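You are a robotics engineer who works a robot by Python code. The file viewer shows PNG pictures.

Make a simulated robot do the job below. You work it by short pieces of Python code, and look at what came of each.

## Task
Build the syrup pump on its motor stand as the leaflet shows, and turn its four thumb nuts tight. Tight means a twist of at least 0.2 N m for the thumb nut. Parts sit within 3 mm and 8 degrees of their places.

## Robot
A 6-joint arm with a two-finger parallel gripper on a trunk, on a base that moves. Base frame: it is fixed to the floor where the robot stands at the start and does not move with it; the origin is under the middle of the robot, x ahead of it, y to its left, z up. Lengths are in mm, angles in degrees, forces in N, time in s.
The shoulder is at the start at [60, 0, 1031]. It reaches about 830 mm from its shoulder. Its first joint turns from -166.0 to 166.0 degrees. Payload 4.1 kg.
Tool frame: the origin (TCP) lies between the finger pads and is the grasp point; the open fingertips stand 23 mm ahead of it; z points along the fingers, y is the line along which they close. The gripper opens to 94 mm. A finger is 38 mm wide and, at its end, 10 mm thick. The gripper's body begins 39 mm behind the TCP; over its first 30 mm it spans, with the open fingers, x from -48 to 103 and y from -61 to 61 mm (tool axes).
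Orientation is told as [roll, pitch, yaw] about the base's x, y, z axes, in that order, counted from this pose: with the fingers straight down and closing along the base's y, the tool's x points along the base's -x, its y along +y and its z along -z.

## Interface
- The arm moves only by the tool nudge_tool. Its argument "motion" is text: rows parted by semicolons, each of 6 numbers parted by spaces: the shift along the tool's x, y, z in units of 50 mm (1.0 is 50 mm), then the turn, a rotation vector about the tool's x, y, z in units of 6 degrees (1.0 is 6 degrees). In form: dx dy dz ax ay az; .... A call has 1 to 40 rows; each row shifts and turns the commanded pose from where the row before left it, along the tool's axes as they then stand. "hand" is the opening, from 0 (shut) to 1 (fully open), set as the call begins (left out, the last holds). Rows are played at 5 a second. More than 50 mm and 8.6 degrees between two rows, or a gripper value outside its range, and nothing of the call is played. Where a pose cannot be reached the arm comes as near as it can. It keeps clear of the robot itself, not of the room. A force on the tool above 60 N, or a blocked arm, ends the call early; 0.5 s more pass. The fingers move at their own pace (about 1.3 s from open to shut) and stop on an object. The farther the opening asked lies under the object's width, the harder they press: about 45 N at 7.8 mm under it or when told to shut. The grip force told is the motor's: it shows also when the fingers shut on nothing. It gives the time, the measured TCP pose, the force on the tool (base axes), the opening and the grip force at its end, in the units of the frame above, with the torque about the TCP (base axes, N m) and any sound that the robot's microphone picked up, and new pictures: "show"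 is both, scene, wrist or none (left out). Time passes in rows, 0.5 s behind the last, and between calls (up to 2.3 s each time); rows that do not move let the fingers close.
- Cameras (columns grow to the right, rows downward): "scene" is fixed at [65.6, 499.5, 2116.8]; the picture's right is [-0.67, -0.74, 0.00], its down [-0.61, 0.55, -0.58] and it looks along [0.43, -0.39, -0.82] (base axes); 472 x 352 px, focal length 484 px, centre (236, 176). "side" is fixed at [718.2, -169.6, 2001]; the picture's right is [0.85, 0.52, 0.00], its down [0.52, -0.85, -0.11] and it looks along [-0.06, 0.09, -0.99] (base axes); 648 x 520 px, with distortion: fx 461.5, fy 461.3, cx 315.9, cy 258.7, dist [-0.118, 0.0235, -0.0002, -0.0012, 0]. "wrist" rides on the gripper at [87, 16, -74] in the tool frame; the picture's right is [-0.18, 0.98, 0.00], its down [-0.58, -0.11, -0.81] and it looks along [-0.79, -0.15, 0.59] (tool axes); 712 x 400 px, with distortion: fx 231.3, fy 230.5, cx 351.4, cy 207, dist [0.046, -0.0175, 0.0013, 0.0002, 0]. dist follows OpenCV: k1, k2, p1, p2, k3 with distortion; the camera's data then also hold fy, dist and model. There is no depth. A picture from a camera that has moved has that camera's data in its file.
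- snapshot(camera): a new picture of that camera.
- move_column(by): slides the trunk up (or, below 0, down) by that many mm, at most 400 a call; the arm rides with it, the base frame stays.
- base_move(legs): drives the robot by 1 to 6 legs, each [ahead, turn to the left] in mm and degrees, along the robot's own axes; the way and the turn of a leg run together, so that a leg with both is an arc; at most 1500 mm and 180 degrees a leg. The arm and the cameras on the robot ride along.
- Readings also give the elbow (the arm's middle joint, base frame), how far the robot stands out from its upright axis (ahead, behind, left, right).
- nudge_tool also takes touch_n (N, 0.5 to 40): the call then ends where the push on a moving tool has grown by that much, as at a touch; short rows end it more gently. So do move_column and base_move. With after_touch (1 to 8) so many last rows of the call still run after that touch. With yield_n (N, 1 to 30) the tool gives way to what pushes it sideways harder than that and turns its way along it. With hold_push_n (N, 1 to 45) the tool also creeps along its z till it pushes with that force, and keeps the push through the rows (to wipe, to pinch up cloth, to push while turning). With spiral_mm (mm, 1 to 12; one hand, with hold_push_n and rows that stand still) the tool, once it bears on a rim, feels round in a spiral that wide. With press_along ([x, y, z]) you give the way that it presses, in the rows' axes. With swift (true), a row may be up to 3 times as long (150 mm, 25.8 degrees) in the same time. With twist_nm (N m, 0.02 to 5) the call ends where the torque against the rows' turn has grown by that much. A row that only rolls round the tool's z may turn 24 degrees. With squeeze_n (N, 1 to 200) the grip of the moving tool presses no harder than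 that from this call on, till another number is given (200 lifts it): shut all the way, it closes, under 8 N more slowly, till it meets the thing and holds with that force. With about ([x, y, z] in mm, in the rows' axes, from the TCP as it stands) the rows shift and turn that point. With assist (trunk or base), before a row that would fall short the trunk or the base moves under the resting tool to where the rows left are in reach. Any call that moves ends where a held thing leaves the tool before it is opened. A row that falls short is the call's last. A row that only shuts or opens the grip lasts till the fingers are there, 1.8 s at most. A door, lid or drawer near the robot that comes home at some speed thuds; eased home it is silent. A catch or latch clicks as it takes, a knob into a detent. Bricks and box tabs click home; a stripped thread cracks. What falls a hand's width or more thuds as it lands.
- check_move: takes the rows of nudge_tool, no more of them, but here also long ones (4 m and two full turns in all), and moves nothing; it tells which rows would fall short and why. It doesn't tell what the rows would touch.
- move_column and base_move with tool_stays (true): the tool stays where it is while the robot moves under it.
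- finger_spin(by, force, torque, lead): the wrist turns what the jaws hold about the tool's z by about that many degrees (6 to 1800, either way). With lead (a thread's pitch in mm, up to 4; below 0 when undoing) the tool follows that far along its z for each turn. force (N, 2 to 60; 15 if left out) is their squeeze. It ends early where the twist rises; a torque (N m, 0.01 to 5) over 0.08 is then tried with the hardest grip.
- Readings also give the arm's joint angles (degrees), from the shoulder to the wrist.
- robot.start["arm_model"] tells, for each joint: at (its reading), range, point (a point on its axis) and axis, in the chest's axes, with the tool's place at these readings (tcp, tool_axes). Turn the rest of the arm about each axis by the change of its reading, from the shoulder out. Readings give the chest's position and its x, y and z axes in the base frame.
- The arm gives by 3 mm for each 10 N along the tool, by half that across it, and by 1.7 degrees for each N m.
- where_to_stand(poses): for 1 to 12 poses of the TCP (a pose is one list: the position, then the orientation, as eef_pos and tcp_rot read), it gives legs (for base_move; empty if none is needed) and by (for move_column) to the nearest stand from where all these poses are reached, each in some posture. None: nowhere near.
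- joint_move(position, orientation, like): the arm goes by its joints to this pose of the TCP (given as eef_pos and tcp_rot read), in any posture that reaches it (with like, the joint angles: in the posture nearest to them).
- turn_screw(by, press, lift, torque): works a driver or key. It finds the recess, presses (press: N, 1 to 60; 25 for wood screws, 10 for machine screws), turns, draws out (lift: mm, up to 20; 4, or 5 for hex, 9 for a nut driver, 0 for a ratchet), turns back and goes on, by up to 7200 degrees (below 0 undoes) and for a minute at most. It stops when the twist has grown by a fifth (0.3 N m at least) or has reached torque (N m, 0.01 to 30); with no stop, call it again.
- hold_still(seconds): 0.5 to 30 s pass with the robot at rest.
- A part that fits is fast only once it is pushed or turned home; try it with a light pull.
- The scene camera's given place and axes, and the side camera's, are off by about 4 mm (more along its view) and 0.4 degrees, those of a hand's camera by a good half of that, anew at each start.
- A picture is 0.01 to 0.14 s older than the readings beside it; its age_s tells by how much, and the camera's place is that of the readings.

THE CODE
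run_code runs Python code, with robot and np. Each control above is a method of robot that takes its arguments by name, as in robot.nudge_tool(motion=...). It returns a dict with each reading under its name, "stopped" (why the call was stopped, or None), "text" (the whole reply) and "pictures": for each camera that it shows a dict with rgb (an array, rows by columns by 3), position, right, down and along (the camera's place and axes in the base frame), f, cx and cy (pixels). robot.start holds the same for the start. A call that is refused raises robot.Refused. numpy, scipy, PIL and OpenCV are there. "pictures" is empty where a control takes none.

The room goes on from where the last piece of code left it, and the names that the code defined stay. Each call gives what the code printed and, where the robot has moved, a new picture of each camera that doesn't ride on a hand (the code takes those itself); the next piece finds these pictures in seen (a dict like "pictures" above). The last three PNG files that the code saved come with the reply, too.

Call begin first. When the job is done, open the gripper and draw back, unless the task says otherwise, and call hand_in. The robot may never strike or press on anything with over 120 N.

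Request:
begin()

```text
The code runs in /workdir/runs/start0.
time: 0.0
eef_pos: [252.0, -193.2, 1182.4]
tcp_rot: [0.0, 0.0, 0.0]
wrist_force: [-0.2, -0.5, 0.5]
moment: [0.0, -0.01, 0.01]
gripper_width: 94.1
grasp_force: 0.0
joint angles: [45.2, -18.6, 0.0, 111.1, 0.0, 87.5, -45.2]
elbow: [12.4, 43.1, 1338.7]
trunk travel left (down, up): [-461.0, 129.0]
robot x, y, heading: [-3.5, -0.1, 0.2]
stands out: [305.0, 255.0, 272.0, 268.0]
chest position: [1.0, -0.5, 1030.3]
chest axes: [[1.0, 0.0, 0.0], [0.0, 1.0, 0.0], [0.0, 0.0, 1.0]]
at 0 s; pictures: scene, side
```

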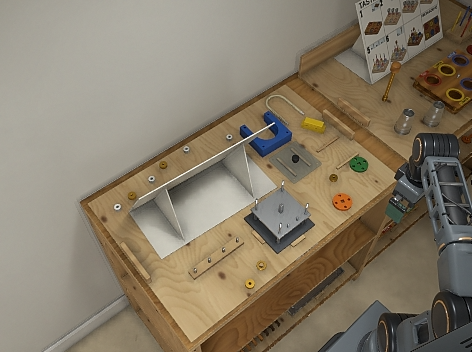

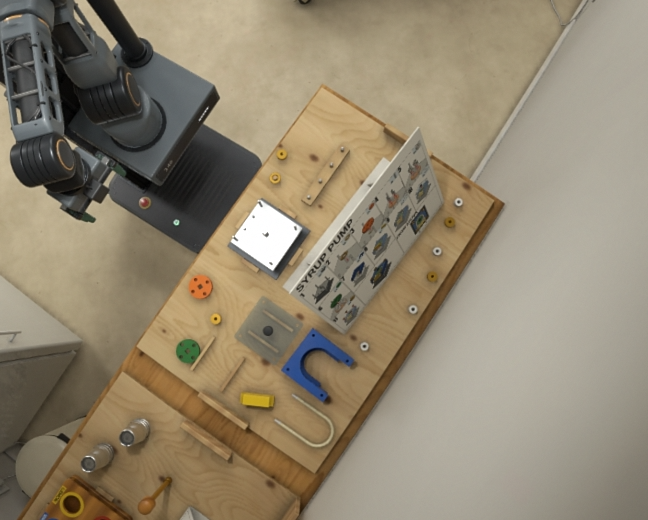

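```python
from PIL import Image
import cv2, json
print(robot.start.keys())
for k,v in robot.start.items():
    if k not in('pictures',): print(k, v)
for k,p in robot.start['pictures'].items():
    print(k,{a:b for a,b in p.items() if a!='rgb'})
def save(rgb,name,scale=1,crop=None):
    im=Image.fromarray(np.asarray(rgb).astype(np.uint8))
    if crop: im=im.crop(crop)
    if scale!=1: im=im.resize((int(im.width*scale),int(im.height*scale)),Image.BICUBIC)
    im.save(name)
p=robot.start['pictures']
save(p['side']['rgb'],'a.png',4,(130,80,510,480))
save(p['scene']['rgb'],'b.png',4,(70,60,420,350))
w=robot.snapshot(camera='wrist')
print(w.keys())
save(w['pictures']['wrist']['rgb'],'c.png',2)
```

```text
dict_keys(['stopped', 'text', 'time', 'eef_pos', 'tcp_rot', 'wrist_force', 'moment', 'gripper_width', 'grasp_force', 'joint angles', 'elbow', 'trunk travel left (down, up)', 'robot x, y, heading', 'stands out', 'chest position', 'chest axes', 'pictures', 'arm_model'])
stopped None
text time: 0.0
eef_pos: [252.0, -193.2, 1182.4]
tcp_rot: [0.0, 0.0, 0.0]
wrist_force: [-0.2, -0.5, 0.5]
moment: [0.0, -0.01, 0.01]
gripper_width: 94.1
grasp_force: 0.0
joint angles: [45.2, -18.6, 0.0, 111.1, 0.0, 87.5, -45.2]
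elbow: [12.4, 43.1, 1338.7]
trunk travel left (down, up): [-461.0, 129.0]
robot x, y, heading: [-3.5, -0.1, 0.2]
stands out: [305.0, 255.0, 272.0, 268.0]
chest position: [1.0, -0.5, 1030.3]
chest axes: [[1.0, 0.0, 0.0], [0.0, 1.0, 0.0], [0.0, 0.0, 1.0]]
time 0.0
eef_pos [252.0, -193.2, 1182.4]
tcp_rot [0.0, 0.0, 0.0]
wrist_force [-0.2, -0.5, 0.5]
moment [0.0, -0.01, 0.01]
gripper_width 94.1
grasp_force 0.0
joint angles [45.2, -18.6, 0.0, 111.1, 0.0, 87.5, -45.2]
elbow [12.4, 43.1, 1338.7]
trunk travel left (down, up) [-461.0, 129.0]
robot x, y, heading [-3.5, -0.1, 0.2]
stands out [305.0, 255.0, 272.0, 268.0]
chest position [1.0, -0.5, 1030.3]
chest axes [[1.0, 0.0, 0.0], [0.0, 1.0, 0.0], [0.0, 0.0, 1.0]]
arm_model {'at': [45.21, -18.6, 0.0, 111.06, 0.0, 87.54, -45.21], 'range': [[-164.0, 164.0], [-84.0, 118.0], [0.0, 0.0], [2.0, 147.0], [-164.0, 164.0], [-115.0, 115.0], [-172.0, 172.0]], 'point': [[60.0, 0.0, -160.8], [60.0, 0.0, 0.1], [39.0, 21.2, 88.8], [14.1, 46.3, 307.5], [91.1, -31.3, 339.1], [252.3, -193.7, 329.2], [252.3, -193.7, 259.2]], 'axis': [[0.0, 0.0, -1.0], [0.7097, 0.7045, 0.0], [0.0, 0.0, 0.0], [0.7097, 0.7045, 0.0], [0.7039, -0.709, -0.0429], [0.7097, 0.7045, -0.0001], [-0.0001, 0.0, -1.0]], 'slides': [False, False, False, False, False, False, False], 'tcp': [252.3, -193.7, 152.2], 'tool_axes': [[-1.0, 0.0, 0.0001], [0.0, 1.0, 0.0], [-0.0001, 0.0, -1.0]]}
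scene {'position': array([  65.6,  499.5, 2116.8]), 'right': array([-0.6709, -0.7415,  0.    ]), 'down': array([-0.6064,  0.5487, -0.5755]), 'along': array([ 0.4267, -0.3861, -0.8178]), 'f': 483.6, 'cx': 236.0, 'cy': 176.0, 'age_s': 0.034}
wrist {'position': array([ 164.6, -176.6, 1256.7]), 'right': array([ 1.850e-01,  9.827e-01, -7.000e-04]), 'down': array([ 0.5826, -0.1092,  0.8054]), 'along': array([ 0.7914, -0.1494, -0.5928]), 'f': 231.3, 'cx': 351.4, 'cy': 207.0, 'fy': 230.5, 'dist': array([ 0.046 , -0.0175,  0.0013,  0.0002,  0.    ]), 'model': 'radial', 'age_s': 0.035}
side {'position': array([ 718.2, -169.6, 2001. ]), 'right': array([0.8538, 0.5205, 0.    ]), 'down': array([ 0.5175, -0.8488, -0.1084]), 'along': array([-0.0564,  0.0926, -0.9941]), 'f': 461.5, 'cx': 315.9, 'cy': 258.7, 'fy': 461.3, 'dist': array([-0.118 ,  0.0235, -0.0002, -0.0012,  0.    ]), 'model': 'radial', 'age_s': 0.054}
dict_keys(['stopped', 'text', 'taken', 'pictures'])
at 0 s; pictures: a.png, b.png, c.png
```

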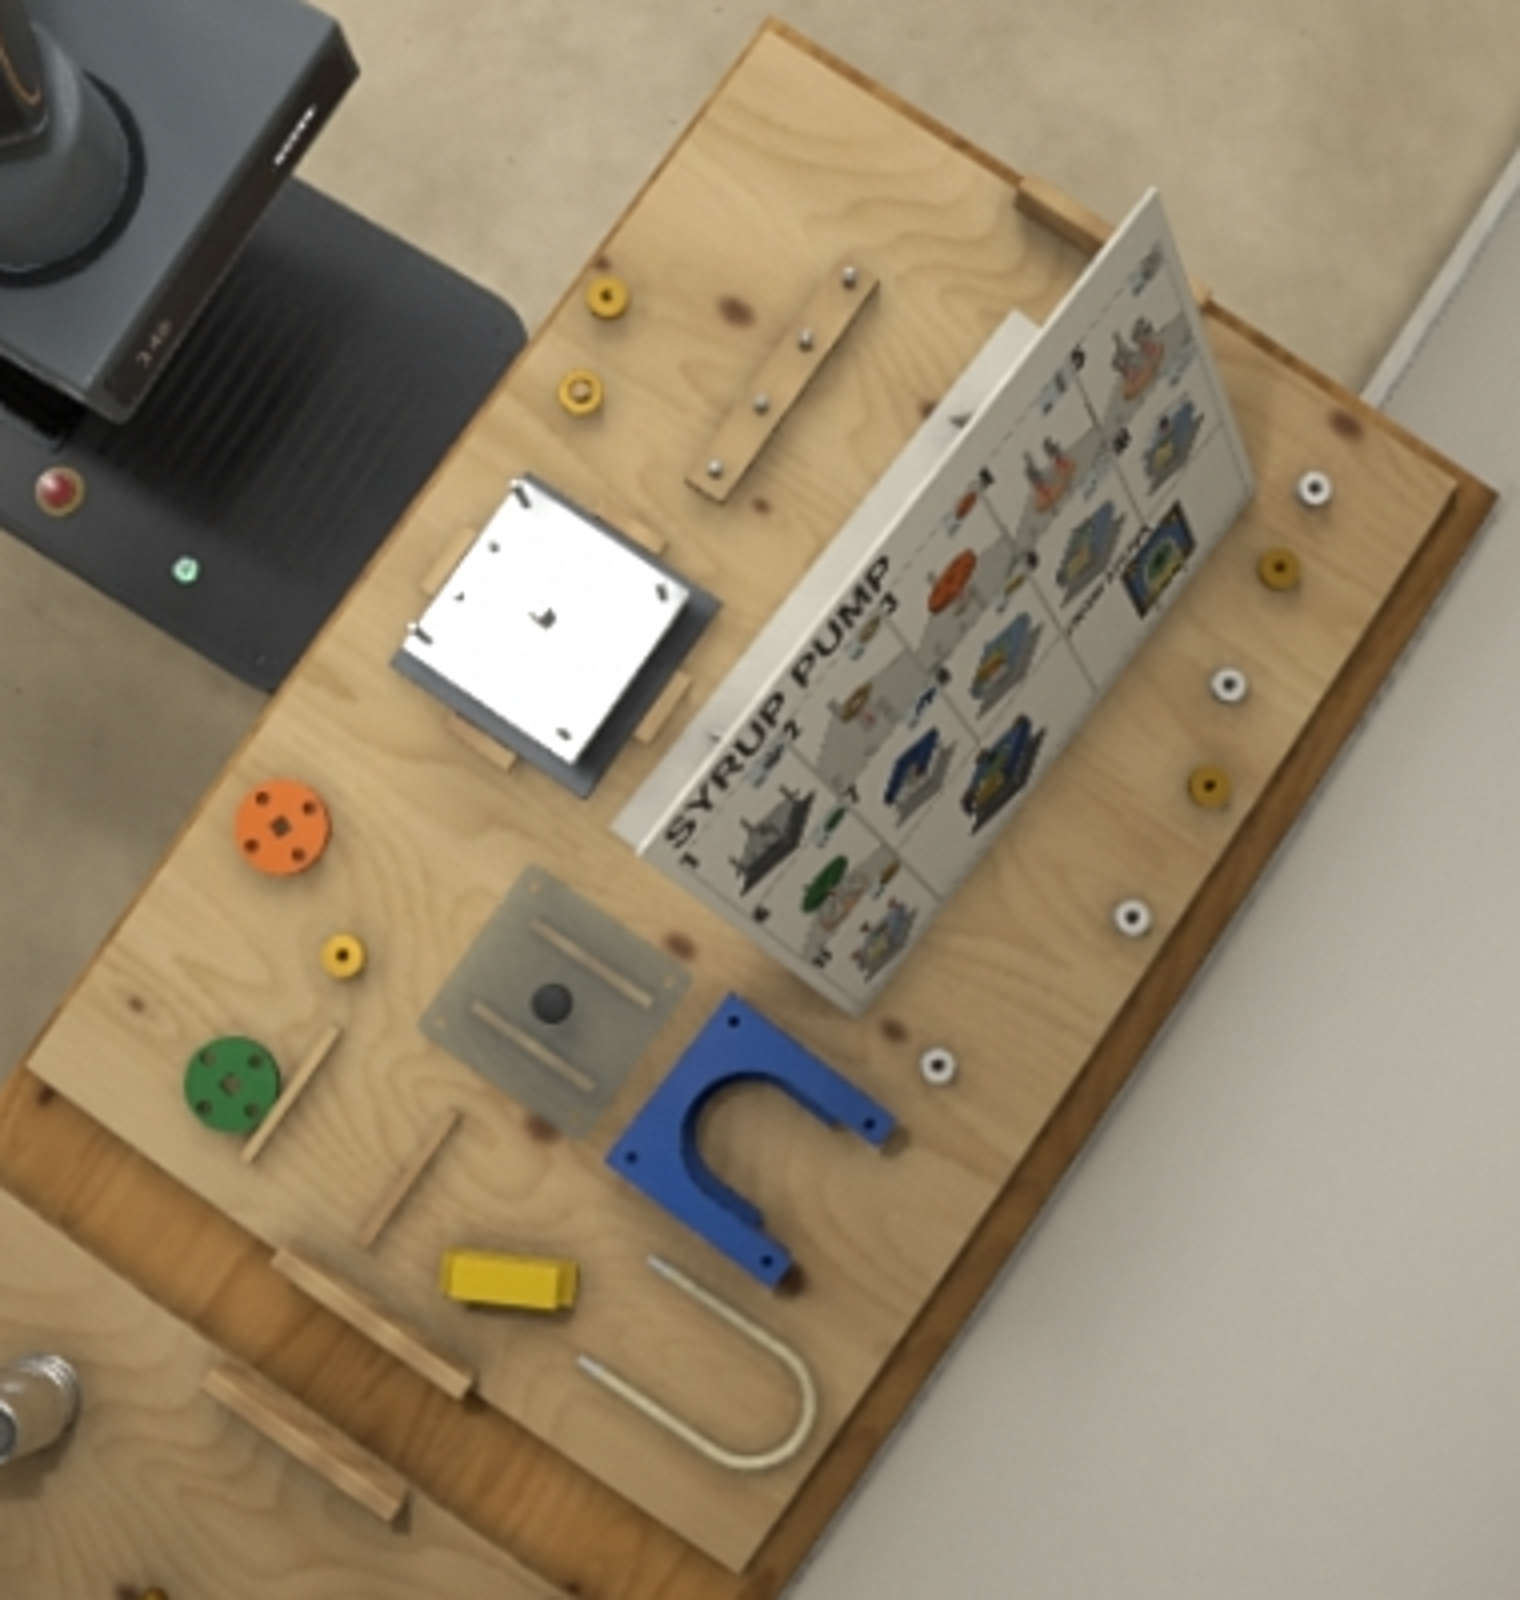

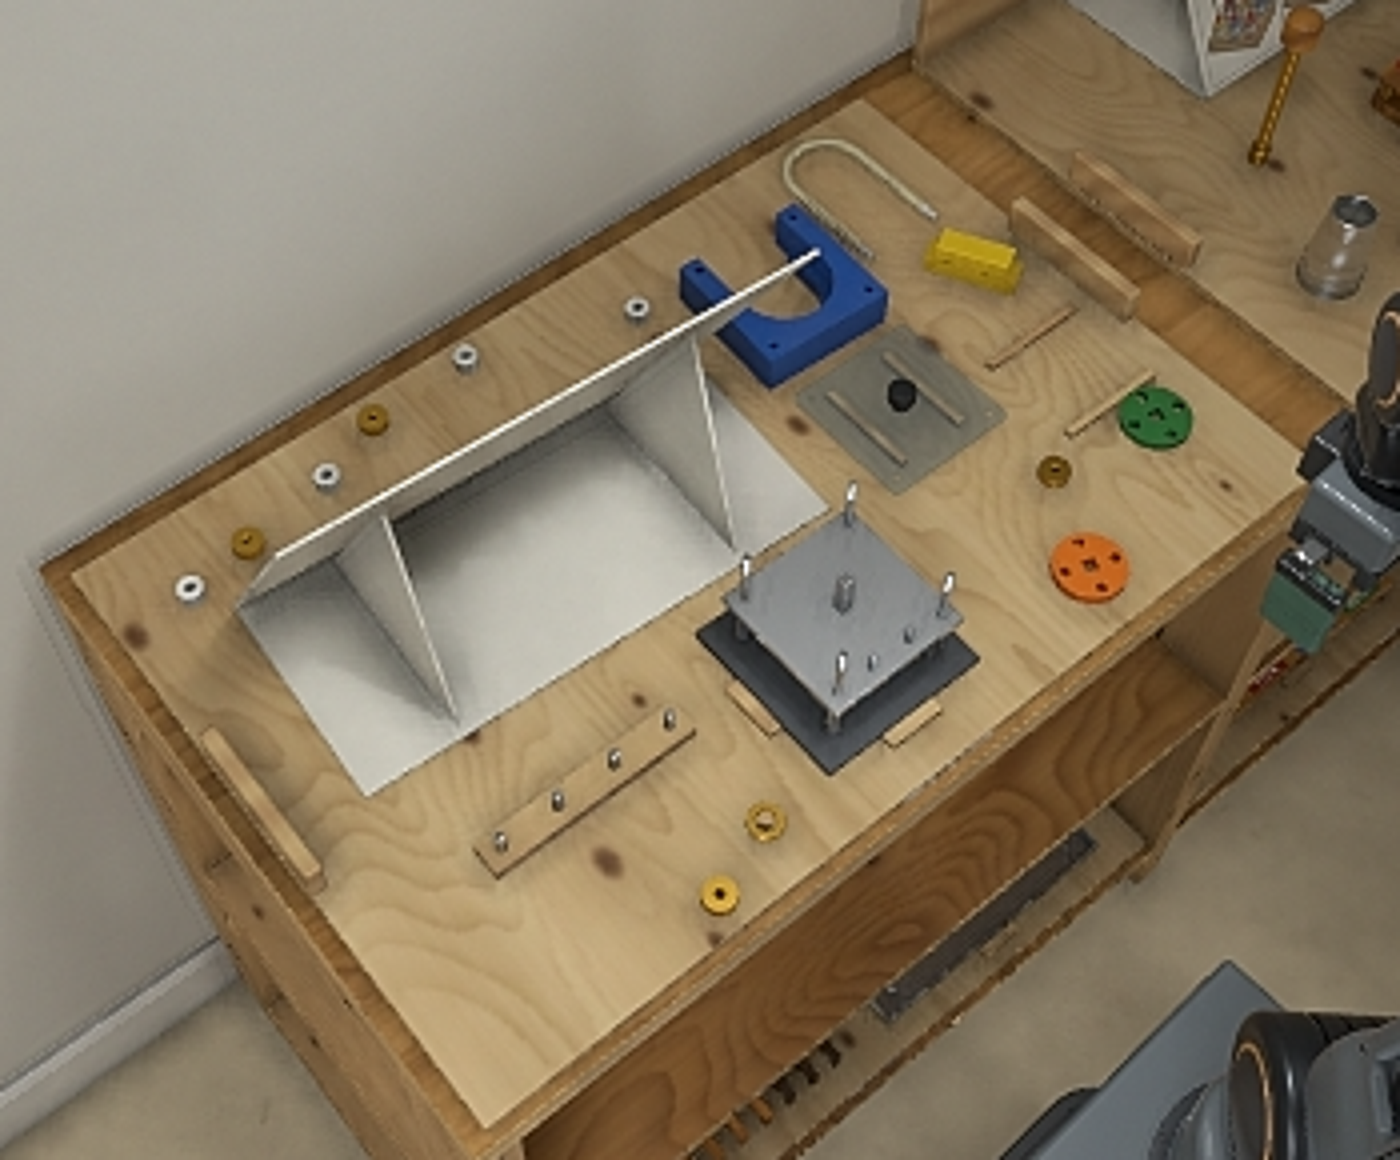

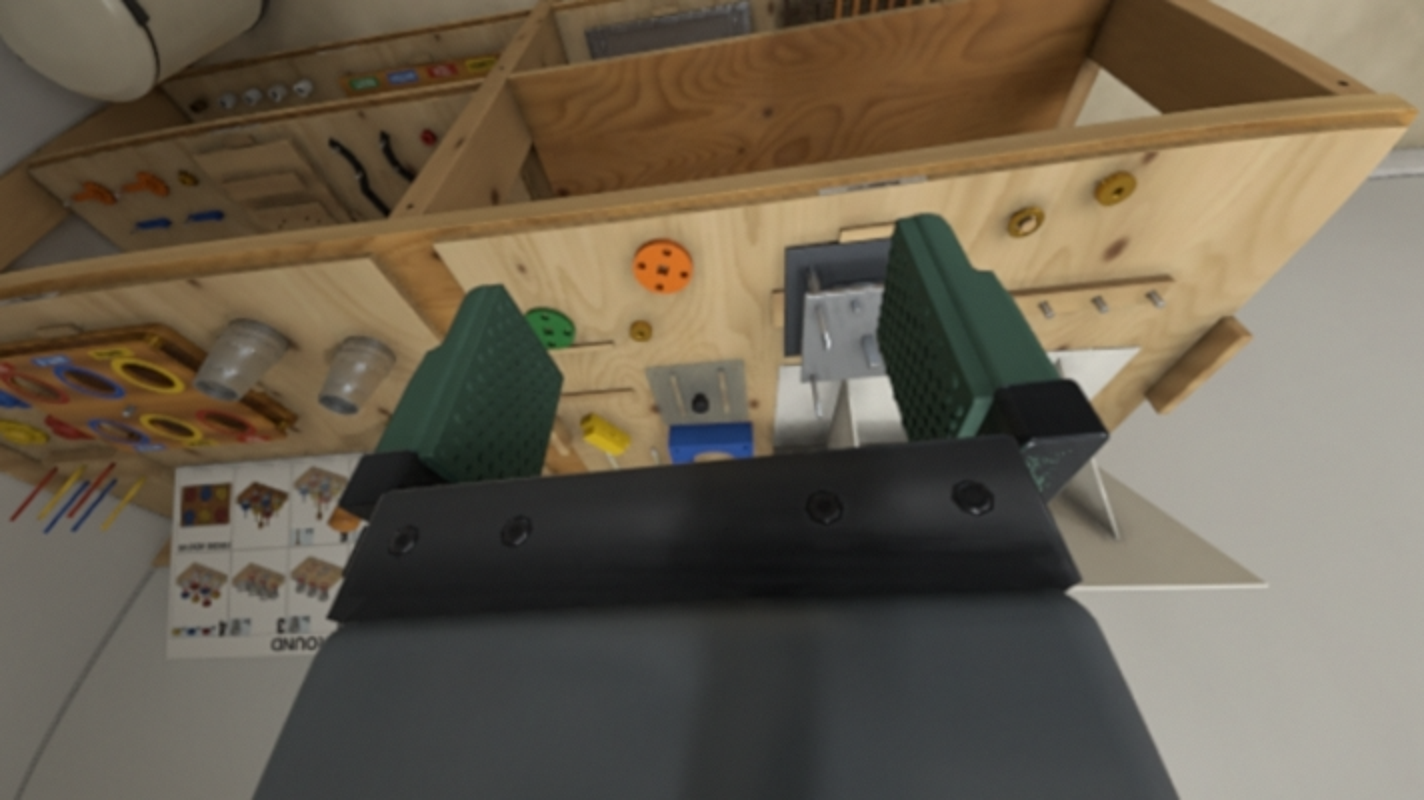

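```python
from scipy.spatial.transform import Rotation as Rot
from scipy.optimize import least_squares
np.set_printoptions(precision=2,suppress=True,linewidth=160)
def Kd(c):
    K=np.array([[c['f'],0,c['cx']],[0,c.get('fy',c['f']),c['cy']],[0,0,1.]])
    d=np.array(c.get('dist',np.zeros(5)),float)
    return K,d
def Rc(c): return np.array([c['right'],c['down'],c['along']],float)
def ray(c,uv):
    K,d=Kd(c)
    n=cv2.undistortPointsIter(np.array([[uv]],float),K,d,None,None,(cv2.TERM_CRITERIA_COUNT|cv2.TERM_CRITERIA_EPS,100,1e-10))[0,0]
    v=Rc(c).T@np.array([n[0],n[1],1]); return np.array(c['position'],float),v/np.linalg.norm(v)
def proj(c,P):
    K,d=Kd(c); P=np.atleast_2d(np.array(P,float))
    Q=(P-np.array(c['position']))@Rc(c).T
    uv=cv2.projectPoints(Q,np.zeros(3),np.zeros(3),K,d)[0][:,0]
    return uv if len(uv)>1 else uv[0]
def onz(c,uv,z):
    o,v=ray(c,uv); return o+v*(z-o[2])/v[2]
def tri(obs):
    A=np.zeros((3,3));b=np.zeros(3);rs=[]
    for c,uv in obs:
        o,v=ray(c,uv);M=np.eye(3)-np.outer(v,v);A+=M;b+=M@o;rs.append((o,M))
    P=np.linalg.solve(A,b)
    return P,np.array([np.linalg.norm(M@(P-o)) for o,M in rs])
S0=robot.start['pictures']
sd=lambda x,y:(130+x/4-.375,80+y/4-.375)
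sc=lambda x,y:(70+x/4-.375,60+y/4-.375)
pts={'nutA':((607,296),(720,894)),'spacer':((580,392),(766,820)),'orange':((281,826),(1090,566)),'green':((231,1084),(1157,415)),
'nutB':((343,955),(1053,470)),'knob':((552,1003),(902,392)),'w1':((1314,488),(189,588)),'n1':((1279,567),(247,540)),'w2':((1229,684),(326,475)),'n2':((1209,786),(372,417)),'w3':((1131,917),(465,356)),'w4':((938,1066),(637,307)),
'leafTL':((640,853),(820,252)),'leafTR':((1152,190),(277,555)),'leafBR':((1255,492),(238,606)),'leafbase':((1017,312),(367,796)),'leafbase2':((612,828),(828,510)),
'tblc':((768,22),(487,1127)),'tblc2':((1455,487),(72,575)),'tblc3':((738,1573),(865,100)),
'h1':((734,1021),(773,345)),'h2':((631,1157),(868,289)),'h3':((868,1124),(699,270)),'h4':((766,1261),(794,214)),
'pin1':((849,275),(500,838)),'pin4':((715,468),(669,714)),'shaft':((541,615),(845,580)),'yel':((508,1280),(975,248))}
for k,(a,b) in pts.items():
    print(k,*tri([(S0['side'],sd(*a)),(S0['scene'],sc(*b))]))
```

```text
nutA [432.95 121.09 855.68] [3.48 3.48]
spacer [451.86  58.45 853.84] [3.19 3.19]
orange [ 438.05 -275.38  850.11] [3.12 3.12]
green [ 497.28 -427.99  848.43] [3.18 3.18]
nutB [ 515.89 -321.74  852.67] [2.24 2.24]
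knob [ 643.14 -277.24  870.81] [2.9 2.9]
w1 [886.48 251.62 853.91] [2.73 2.73]
n1 [891.8  193.89 855.46] [2.79 2.79]
w2 [901.15 111.64 854.6 ] [3.04 3.04]
n2 [922.64  49.34 854.01] [2.72 2.72]
w3 [921.78 -46.73 852.98] [2.6 2.6]
w4 [ 865.56 -187.93  852.53] [2.85 2.85]
leafTL [ 655.85 -172.57 1110.1 ] [4.27 4.27]
leafTR [ 702.57  248.88 1111.93] [2.5 2.5]
leafBR [855.29 231.6  843.85] [3.84 3.84]
leafbase [662.79 254.48 841.85] [4.23 4.23]
leafbase2 [ 615.36 -167.65  840.03] [3.21 3.21]
tblc [420.53 339.98 848.77] [4.53 4.53]
tblc2 [969.37 309.   836.11] [2.92 2.92]
tblc3 [ 924.46 -523.86  831.16] [4.38 4.38]
h1 [ 743.01 -228.18  880.47] [2.79 2.79]
h2 [ 733.04 -329.55  879.28] [2.34 2.34]
h3 [ 843.95 -239.06  878.98] [2.82 2.82]
h4 [ 833.6  -340.21  882.36] [3. 3.]
pin1 [561.17 209.98 869.73] [2.93 2.93]
pin4 [554.17  57.89 868.84] [2.89 2.89]
shaft [522.84 -83.67 936.46] [2.92 2.92]
yel [ 707.83 -433.15  872.96] [3.52 3.52]
at 0 s; pictures: none, as the robot has not moved
```

```python
def snap(cam,n=1):
    ims=[]
    for i in range(n):
        p=robot.snapshot(camera=cam)['pictures'][cam]; ims.append(p['rgb'].astype(float))
    p=dict(p); p['rgb']=np.mean(ims,0).clip(0,255).astype(np.uint8); p['std']=np.std(ims,0).mean(); return p
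SD=snap('side',8); SC=snap('scene',8); print(SD['std'],SC['std'])
def rectify(c,O,U,V,w,h,s,interp=cv2.INTER_CUBIC):
    xs,ys=np.meshgrid(np.arange(int(w*s))/s,np.arange(int(h*s))/s)
    P=np.array(O)[None,None]+xs[...,None]*np.array(U)+ys[...,None]*np.array(V)
    Q=(P-np.array(c['position']))@Rc(c).T
    K,d=Kd(c); x=Q[...,0]/Q[...,2]; y=Q[...,1]/Q[...,2]; r2=x*x+y*y
    k=1+d[0]*r2+d[1]*r2**2+d[4]*r2**3
    xd=x*k+2*d[2]*x*y+d[3]*(r2+2*x*x); yd=y*k+d[2]*(r2+2*y*y)+2*d[3]*x*y
    u=K[0,0]*xd+K[0,2]; v=K[1,1]*yd+K[1,2]
    bad=(Q[...,2]<=1)|(r2>4); u[bad]=-10; v[bad]=-10
    return cv2.remap(c['rgb'],u.astype(np.float32),v.astype(np.float32),interp)
TL=np.array([655.85,-172.57,1110.1]);TR=np.array([702.57,248.88,1111.93]);BR=np.array([855.29,231.6,843.85])
LU=(TR-TL)/np.linalg.norm(TR-TL);LV=(BR-TR)/np.linalg.norm(BR-TR)
save(rectify(SD,TL-10*LU-10*LV,LU,LV,445,330,3.4),'a.png')
save(SC['rgb'],'b.png',3)
for P in [(886,252,853),(892,194,853),(901,112,853),(923,49,853),(922,-47,853),(866,-188,853),(830,-430,850)]:
    for yaw in (0,90):
        try: print(P,yaw,robot.where_to_stand(poses=[list(P)+[0,0,yaw]])['text'])
        except Exception as e: print(e)
```

```text
0.7347851503621343 0.7199325574178114
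(886, 252, 853) 0 legs: [[0.0, 52.1], [855.1, 0.0], [0.0, -52.1]]
by: 0.0
(886, 252, 853) 90 legs: [[0.0, 52.1], [855.1, 0.0], [0.0, -52.1]]
by: 0.0
(892, 194, 853) 0 legs: [[0.0, 45.0], [954.6, 0.0], [0.0, -45.0]]
by: 0.0
(892, 194, 853) 90 legs: [[0.0, 45.0], [954.6, 0.0], [0.0, -45.0]]
by: 0.0
(901, 112, 853) 0 legs: [[0.0, 45.0], [954.6, 0.0], [0.0, -60.0]]
by: 0.0
(901, 112, 853) 90 legs: [[0.0, 45.0], [954.6, 0.0], [0.0, -60.0]]
by: 0.0
(923, 49, 853) 0 legs: None
by: None
(923, 49, 853) 90 legs: None
by: None
(922, -47, 853) 0 legs: None
by: None
(922, -47, 853) 90 legs: None
by: None
(866, -188, 853) 0 legs: None
by: None
(866, -188, 853) 90 legs: None
by: None
(830, -430, 850) 0 legs: None
by: None
(830, -430, 850) 90 legs: None
by: None
at 0 s; pictures: scene, side, a.png, b.png
```

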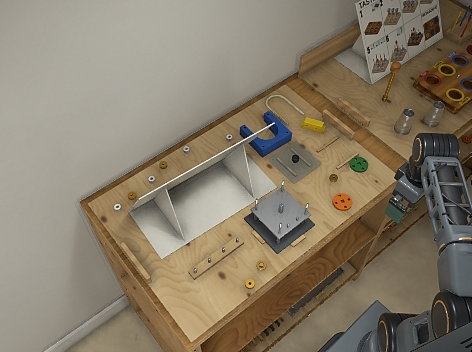

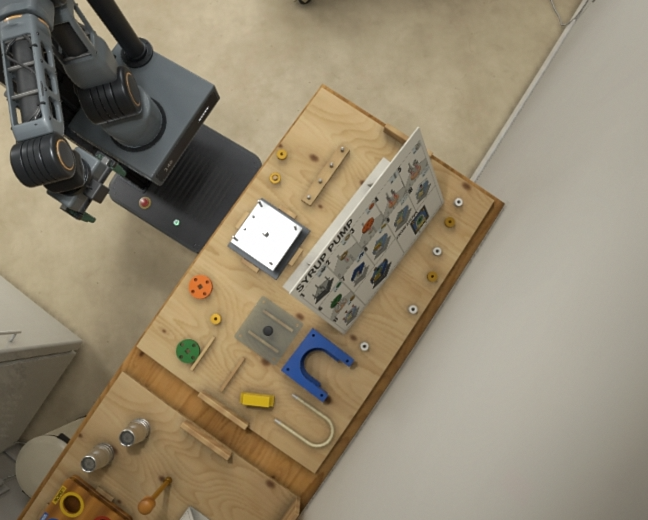

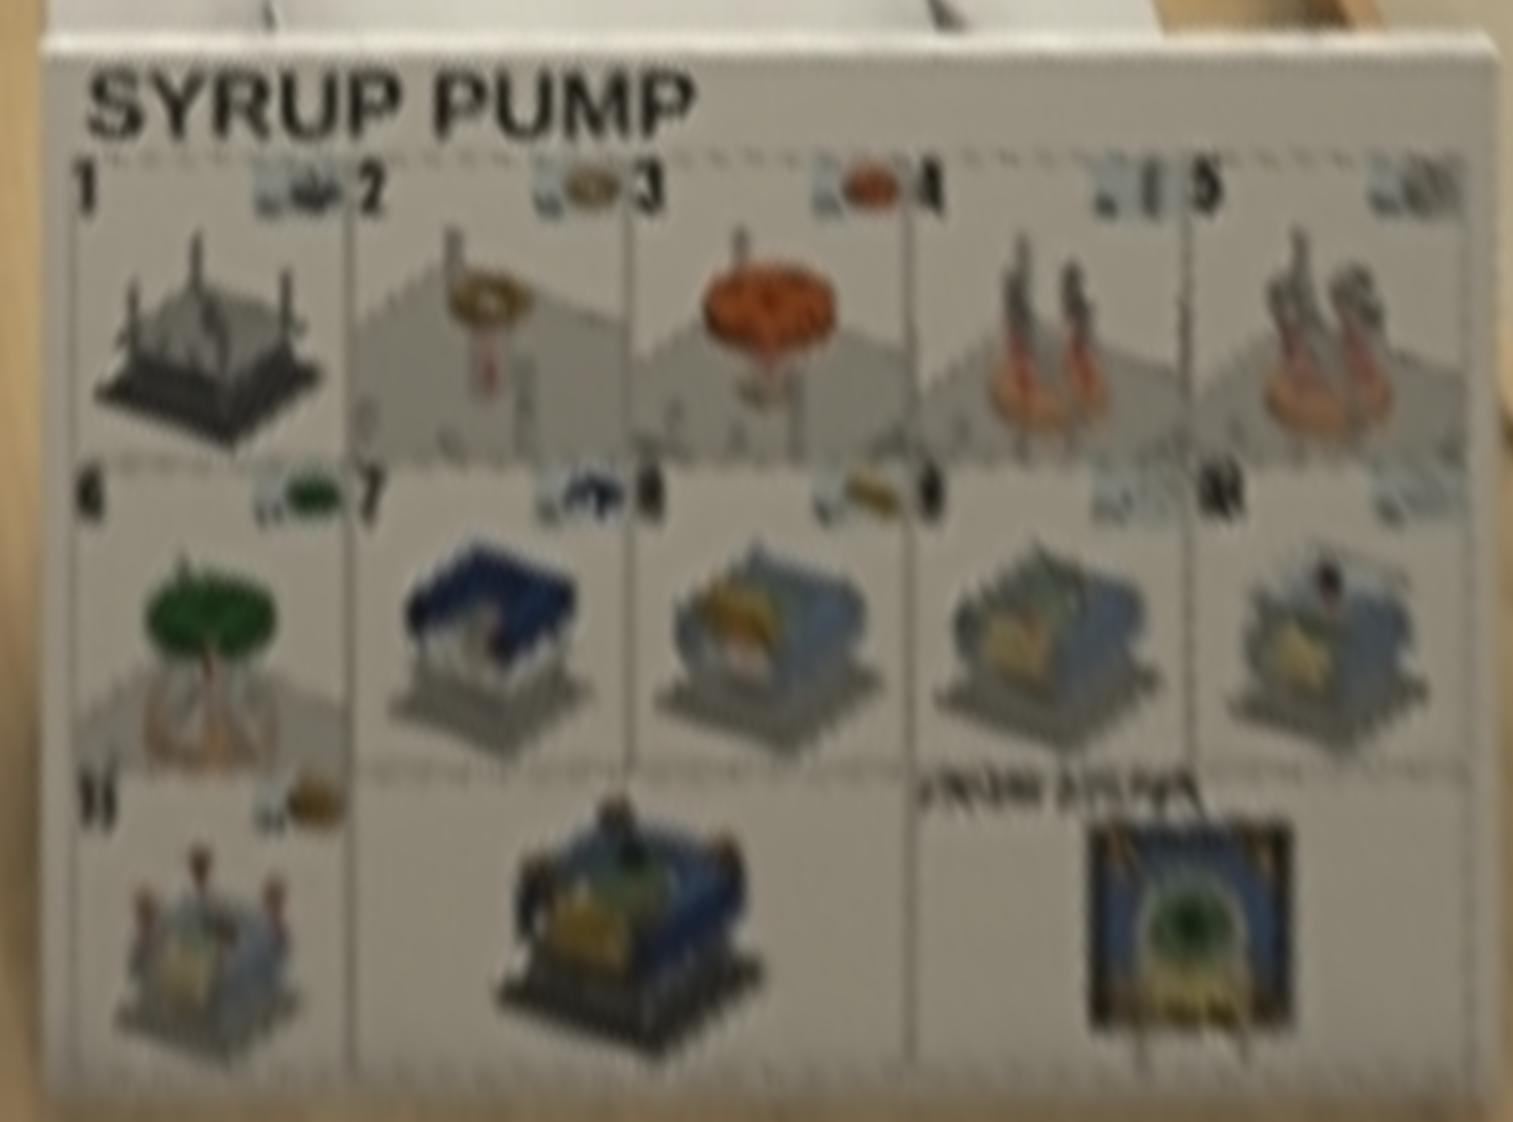

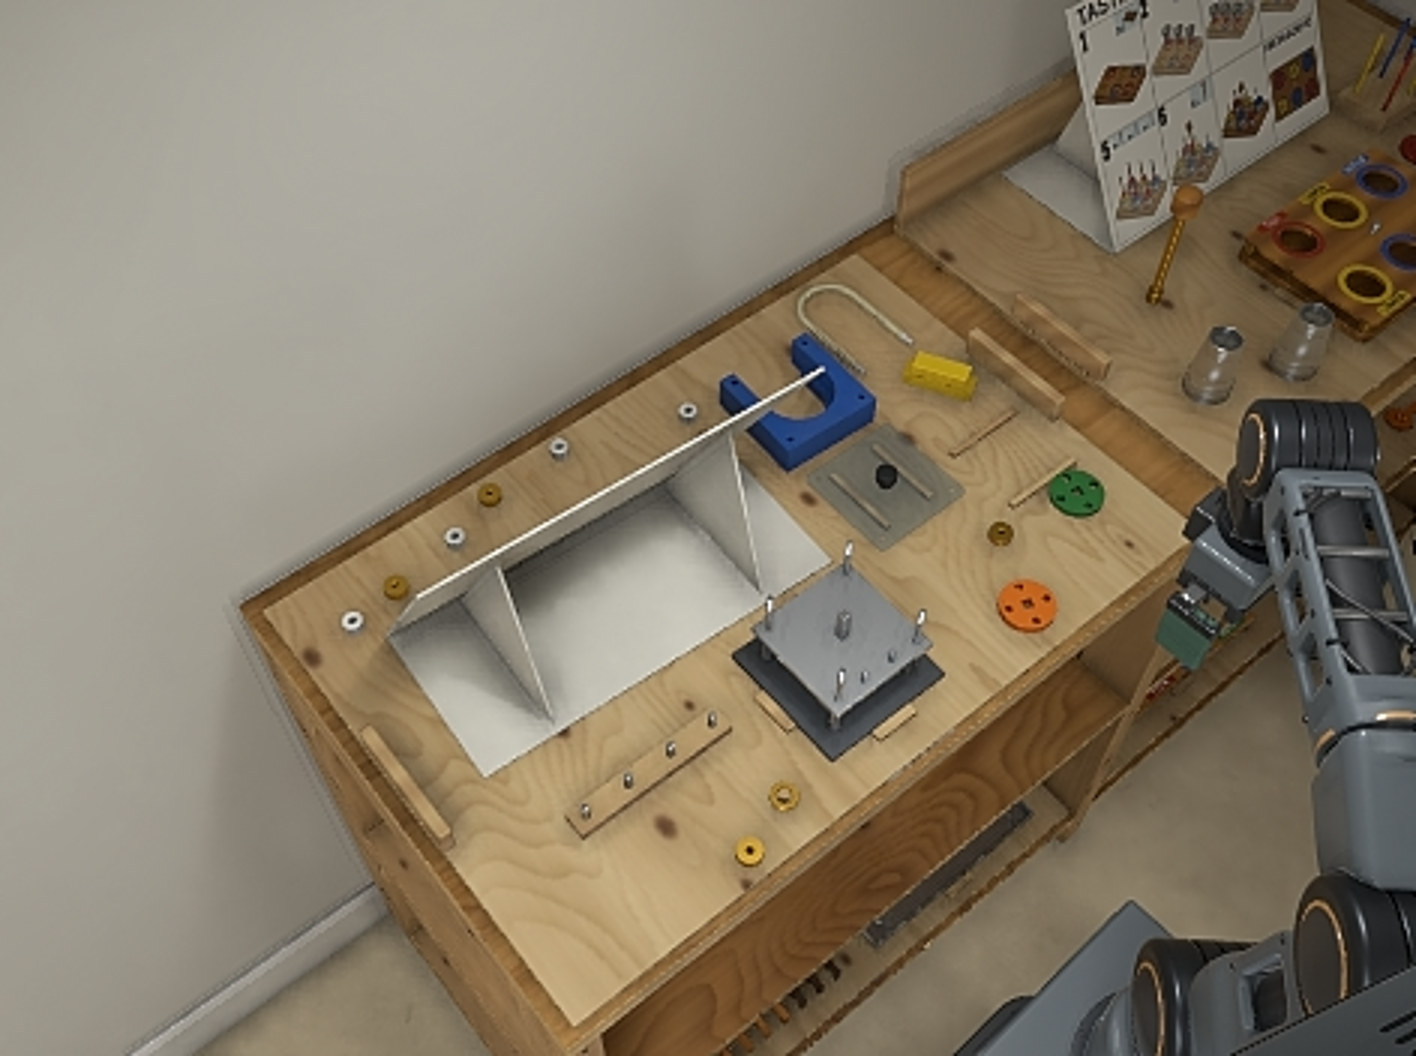

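```python
R0=np.diag([-1.,1,-1])
def Rt(r,p,y): return Rot.from_euler('xyz',[r,p,y],degrees=True).as_matrix()@R0
def rpy(R): return Rot.from_matrix(R@R0).as_euler('xyz',degrees=True)
ST={'r':robot.start}
def upd(r):
    if 'eef_pos' in r: ST['r']=r
    return r
def pos(): return np.array(ST['r']['eef_pos'],float)
def rot(): return Rt(*ST['r']['tcp_rot'])
def brief(r=None):
    r=r or ST['r']
    ex=[l for l in r['text'].split('\n') if not any(l.startswith(k) for k in ('time','eef_pos','tcp_rot','wrist_force','moment','gripper_width','grasp_force','joint angles','elbow','trunk travel','robot x','stands out','chest'))]
    print('t',r['time'],'pos',r['eef_pos'],'rot',r['tcp_rot'],'F',r['wrist_force'],'M',r['moment'],'w',r['gripper_width'],'g',r['grasp_force'],'| stop:',r['stopped'],ex)
def rows_between(p0,Ra,p1,Rb,step=30,astep=6,n=None):
    d=np.array(p1,float)-p0; rv=Rot.from_matrix(Ra.T@Rb).as_rotvec()
    if n is None: n=int(max(1,np.ceil(np.linalg.norm(d)/step),np.ceil(np.degrees(np.linalg.norm(rv))/astep)))
    rows=[];R=Ra.copy();dR=Rot.from_rotvec(rv/n).as_matrix()
    for i in range(n):
        rows.append(list(R.T@d/n/50)+list(np.degrees(rv/n)/6)); R=R@dR
    return rows
def fmt(rows): return '; '.join(' '.join('%.5f'%x for x in r) for r in rows)
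Z6=[0]*6
def play(rows,**kw):
    kw.setdefault('show','none')
    for i in range(0,len(rows),40):
        r=upd(robot.nudge_tool(motion=fmt(rows[i:i+40]),**kw))
        if r['stopped']: break
    return r
def go(p=None,R=None,step=30,astep=6,fix=0,quiet=False,check=True,**kw):
    p=pos() if p is None else np.array(p,float); R=rot() if R is None else R
    rows=rows_between(pos(),rot(),p,R,step,astep)
    r=play(rows+[Z6],**kw)
    for i in range(fix):
        if r['stopped']: break
        if np.linalg.norm(p-pos())<0.15 and np.degrees(Rot.from_matrix(rot().T@R).magnitude())<0.12: break
        r=play(rows_between(pos(),rot(),p,R,step,astep)+[Z6])
    if not quiet or r['stopped']: brief(r)
    return r
def chk(p,R):
    return robot.check_move(motion=fmt(rows_between(pos(),rot(),p,R,60,12)))['text']
AM=robot.start['arm_model']
def fk(q):
    T=np.eye(4);pts=[]
    for i in range(7):
        pts.append(T[:3,:3]@np.array(AM['point'][i])+T[:3,3])
        a=np.array(AM['axis'][i])
        if np.linalg.norm(a)==0: continue
        Rr=Rot.from_rotvec(a/np.linalg.norm(a)*np.radians(q[i]-AM['at'][i])).as_matrix();p=np.array(AM['point'][i])
        M=np.eye(4);M[:3,:3]=Rr;M[:3,3]=p-Rr@p;T=T@M
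    return T[:3,:3]@np.array(AM['tcp'])+T[:3,3],T[:3,:3]@np.array(AM['tool_axes']).T,np.array(pts)
VIEWS=[]
def wv(name=None,n=3,scale=2,flip=True):
    c=snap('wrist',n); c['tp']=pos(); c['tR']=rot(); c['base']=ST['r']['robot x, y, heading']; VIEWS.append(c)
    if name: save(c['rgb'],name,scale)
    print('view',len(VIEWS)-1)
    return c
print(chk([250,150,1250],Rt(0,0,80)))
go([300,-50,1250],Rt(0,0,30))
go([230,200,1250],Rt(0,0,80))
print(ST['r']['text'])
wv('a.png')
go([230,200,1250],Rt(35,0,0)@R0@Rt(0,0,80))
wv('b.png')
```

```text
every row is in reach
t 1.8 pos [300.6, -50.2, 1251.3] rot [-0.3, 0.1, 29.8] F [0.6, 0.1, 0.2] M [0.01, -0.02, 0.0] w 94.1 g 0.1 | stop: None ["joints allow a turn about the tool's z of: [210.0, -130.0]"]
t 4.1 pos [228.1, 201.2, 1250.3] rot [0.0, 0.0, 80.1] F [0.0, 0.5, 0.6] M [0.02, 0.02, -0.01] w 94.1 g 0.1 | stop: None ["joints allow a turn about the tool's z of: [200.0, -140.0]"]
time: 4.1
eef_pos: [228.1, 201.2, 1250.3]
tcp_rot: [0.0, 0.0, 80.1]
wrist_force: [0.0, 0.5, 0.6]
moment: [0.02, 0.02, -0.01]
gripper_width: 94.1
grasp_force: 0.1
joint angles: [-50.0, -18.4, 0.0, 99.1, 0.0, 99.2, -30.2]
elbow: [16.1, -48.4, 1338.6]
joints allow a turn about the tool's z of: [200.0, -140.0]
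trunk travel left (down, up): [-461.0, 129.0]
robot x, y, heading: [-3.5, -0.1, 0.2]
stands out: [293.0, 255.0, 272.0, 268.0]
chest position: [0.9, -0.6, 1030.3]
chest axes: [[1.0, 0.0, 0.0001], [0.0, 1.0, 0.0002], [-0.0001, -0.0002, 1.0]]
view 0
t 5.9 pos [230.9, 198.8, 1251.4] rot [7.1, -34.6, 77.5] F [0.2, -0.6, 0.1] M [-0.01, -0.01, 0.02] w 94.1 g 0.0 | stop: None ["joints allow a turn about the tool's z of: [220.0, -120.0]"]
view 1
at 6 s; pictures: scene, side, a.png, b.png
```

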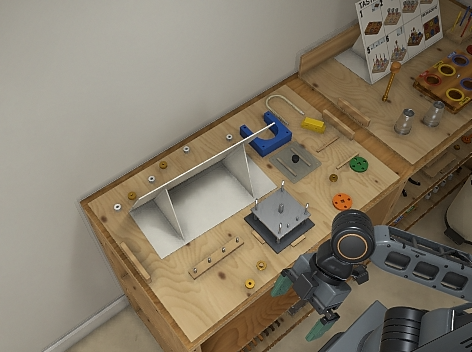

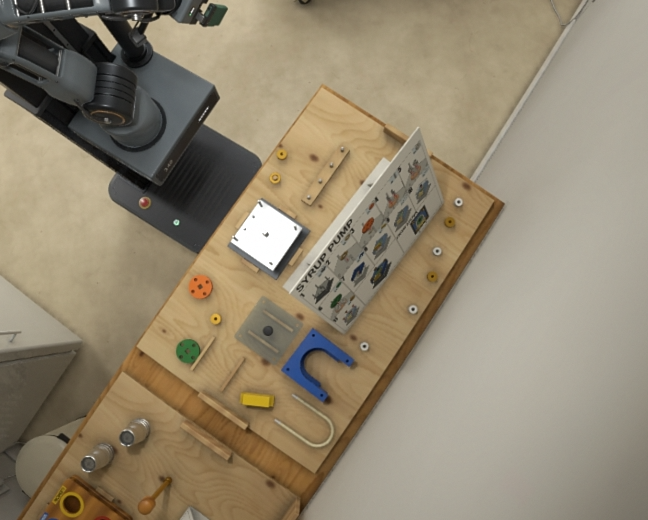

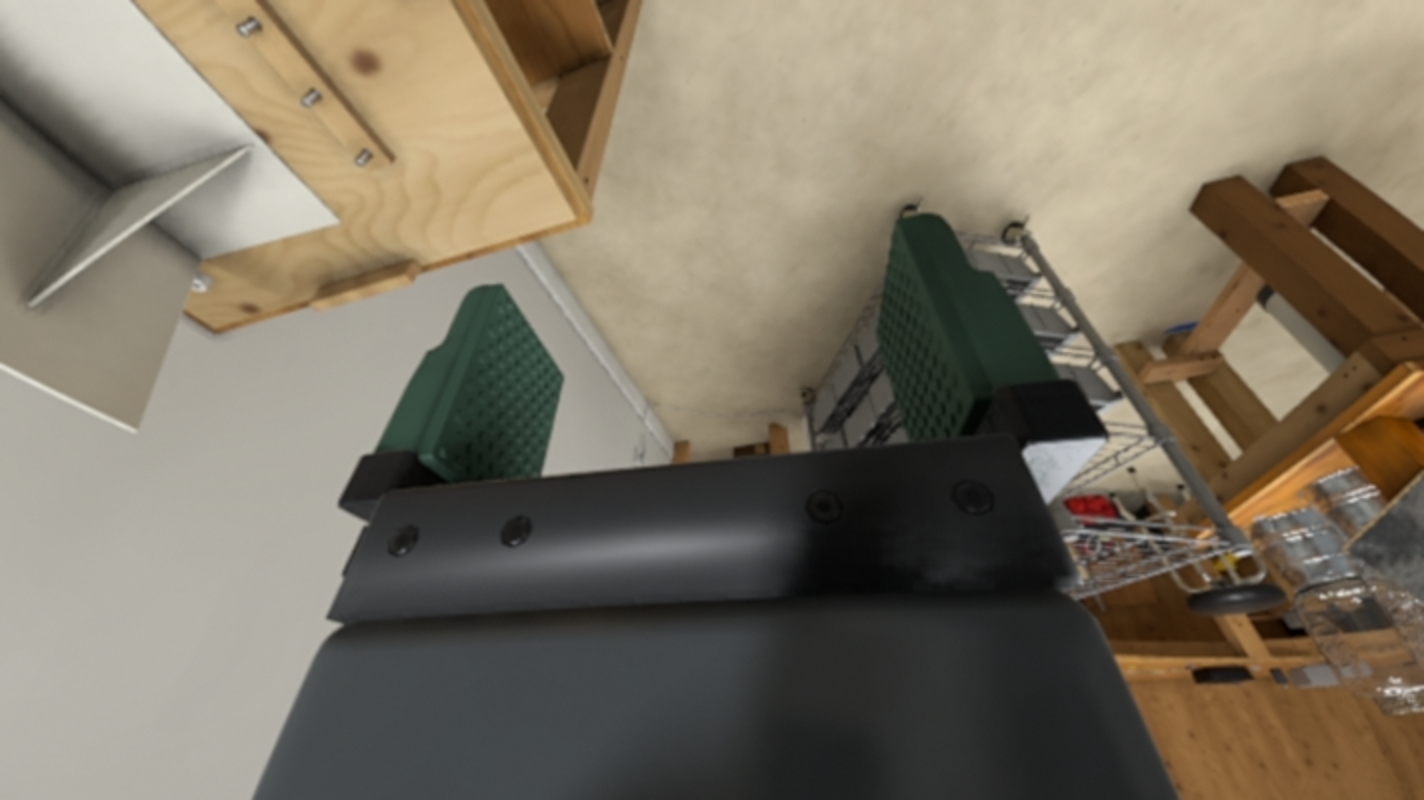

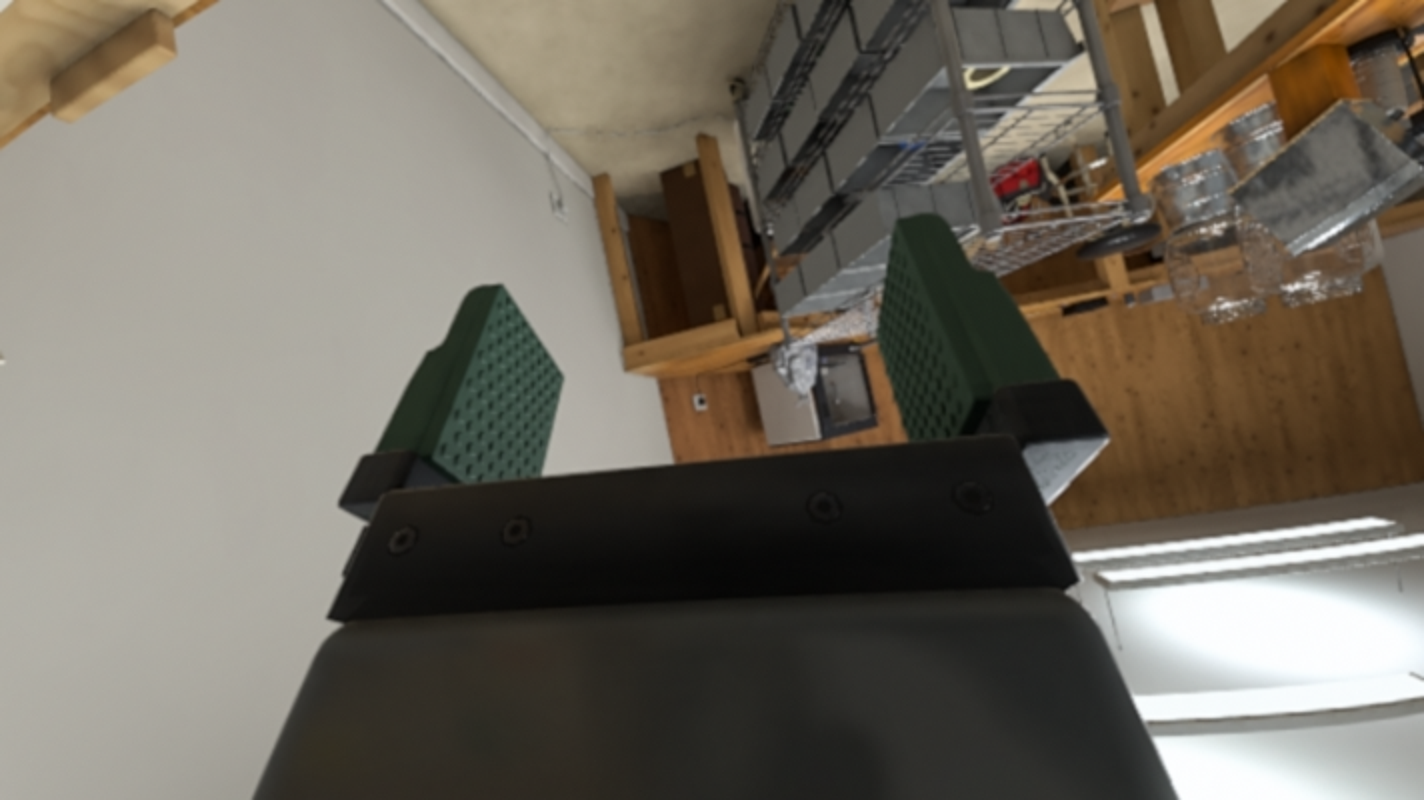

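```python
c=VIEWS[0]
for n,uv in dict(wh1=(910,208),wh2=(1015,230),wh3=(808,392),bench=(1240,178),bench2=(1320,158),skirt1=(540,245),skirt2=(672,425),leg=(683,443),leg2=(778,425)).items():
    print(n,onz(c,(uv[0]/2,uv[1]/2),0))
print('wheel side',onz(SD,(305,2),0),'skirt',onz(SD,(472,176),0),onz(SD,(570,20),0))
print('cart top post',tri([(VIEWS[0],(1235/2,545/2)),(VIEWS[1],(1138/2,210/2))]))
for z in (200,250,300): print('base',z,onz(SD,(260,157),z),onz(SD,(197,253),z),onz(SD,(108,190),z))
go([230,200,1250],Rt(-25,0,0)@R0@Rt(0,0,80))
wv('a.png')
go([300,200,1200],Rt(0,0,30))
wv('b.png')
```

```text
wh1 [-113.11 1051.28    0.  ]
wh2 [-412.47 1244.55    0.  ]
wh3 [ 325.77 1821.47    0.  ]
bench [-972.39 1285.51    0.  ]
bench2 [-1155.77  1289.63     0.  ]
skirt1 [998.41 765.58   0.  ]
skirt2 [1010.31 1846.31    0.  ]
leg [1022.95 2020.53    0.  ]
leg2 [ 513.23 2032.44    0.  ]
wheel side [ -89.13 1055.34    0.  ] skirt [1012.75  707.29    0.  ] [1064.58 1699.5     0.  ]
cart top post (array([-488.53, 1375.65,  967.21]), array([3.43, 3.43]))
base 200 [206.9 234.4 200. ] [ 202.37 -227.44  200.  ] [-258.04 -203.1   200.  ]
base 250 [221.1  223.19 250.  ] [ 216.69 -225.83  250.  ] [-230.93 -202.17  250.  ]
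base 300 [235.29 211.97 300.  ] [ 231.01 -224.23  300.  ] [-203.83 -201.24  300.  ]
t 8.8 pos [230.4, 201.0, 1247.9] rot [-4.8, 24.2, 79.3] F [-1.3, 0.2, -0.4] M [0.0, 0.01, 0.0] w 94.1 g 0.0 | stop: None ["joints allow a turn about the tool's z of: [0.0, 0.0]"]
view 2
t 11.2 pos [297.6, 199.0, 1201.2] rot [-0.1, 0.3, 30.2] F [-0.4, 0.4, -0.3] M [-0.02, -0.01, -0.03] w 94.1 g 0.1 | stop: None ["joints allow a turn about the tool's z of: [160.0, -180.0]"]
view 3
at 11 s; pictures: scene, side, a.png, b.png
```

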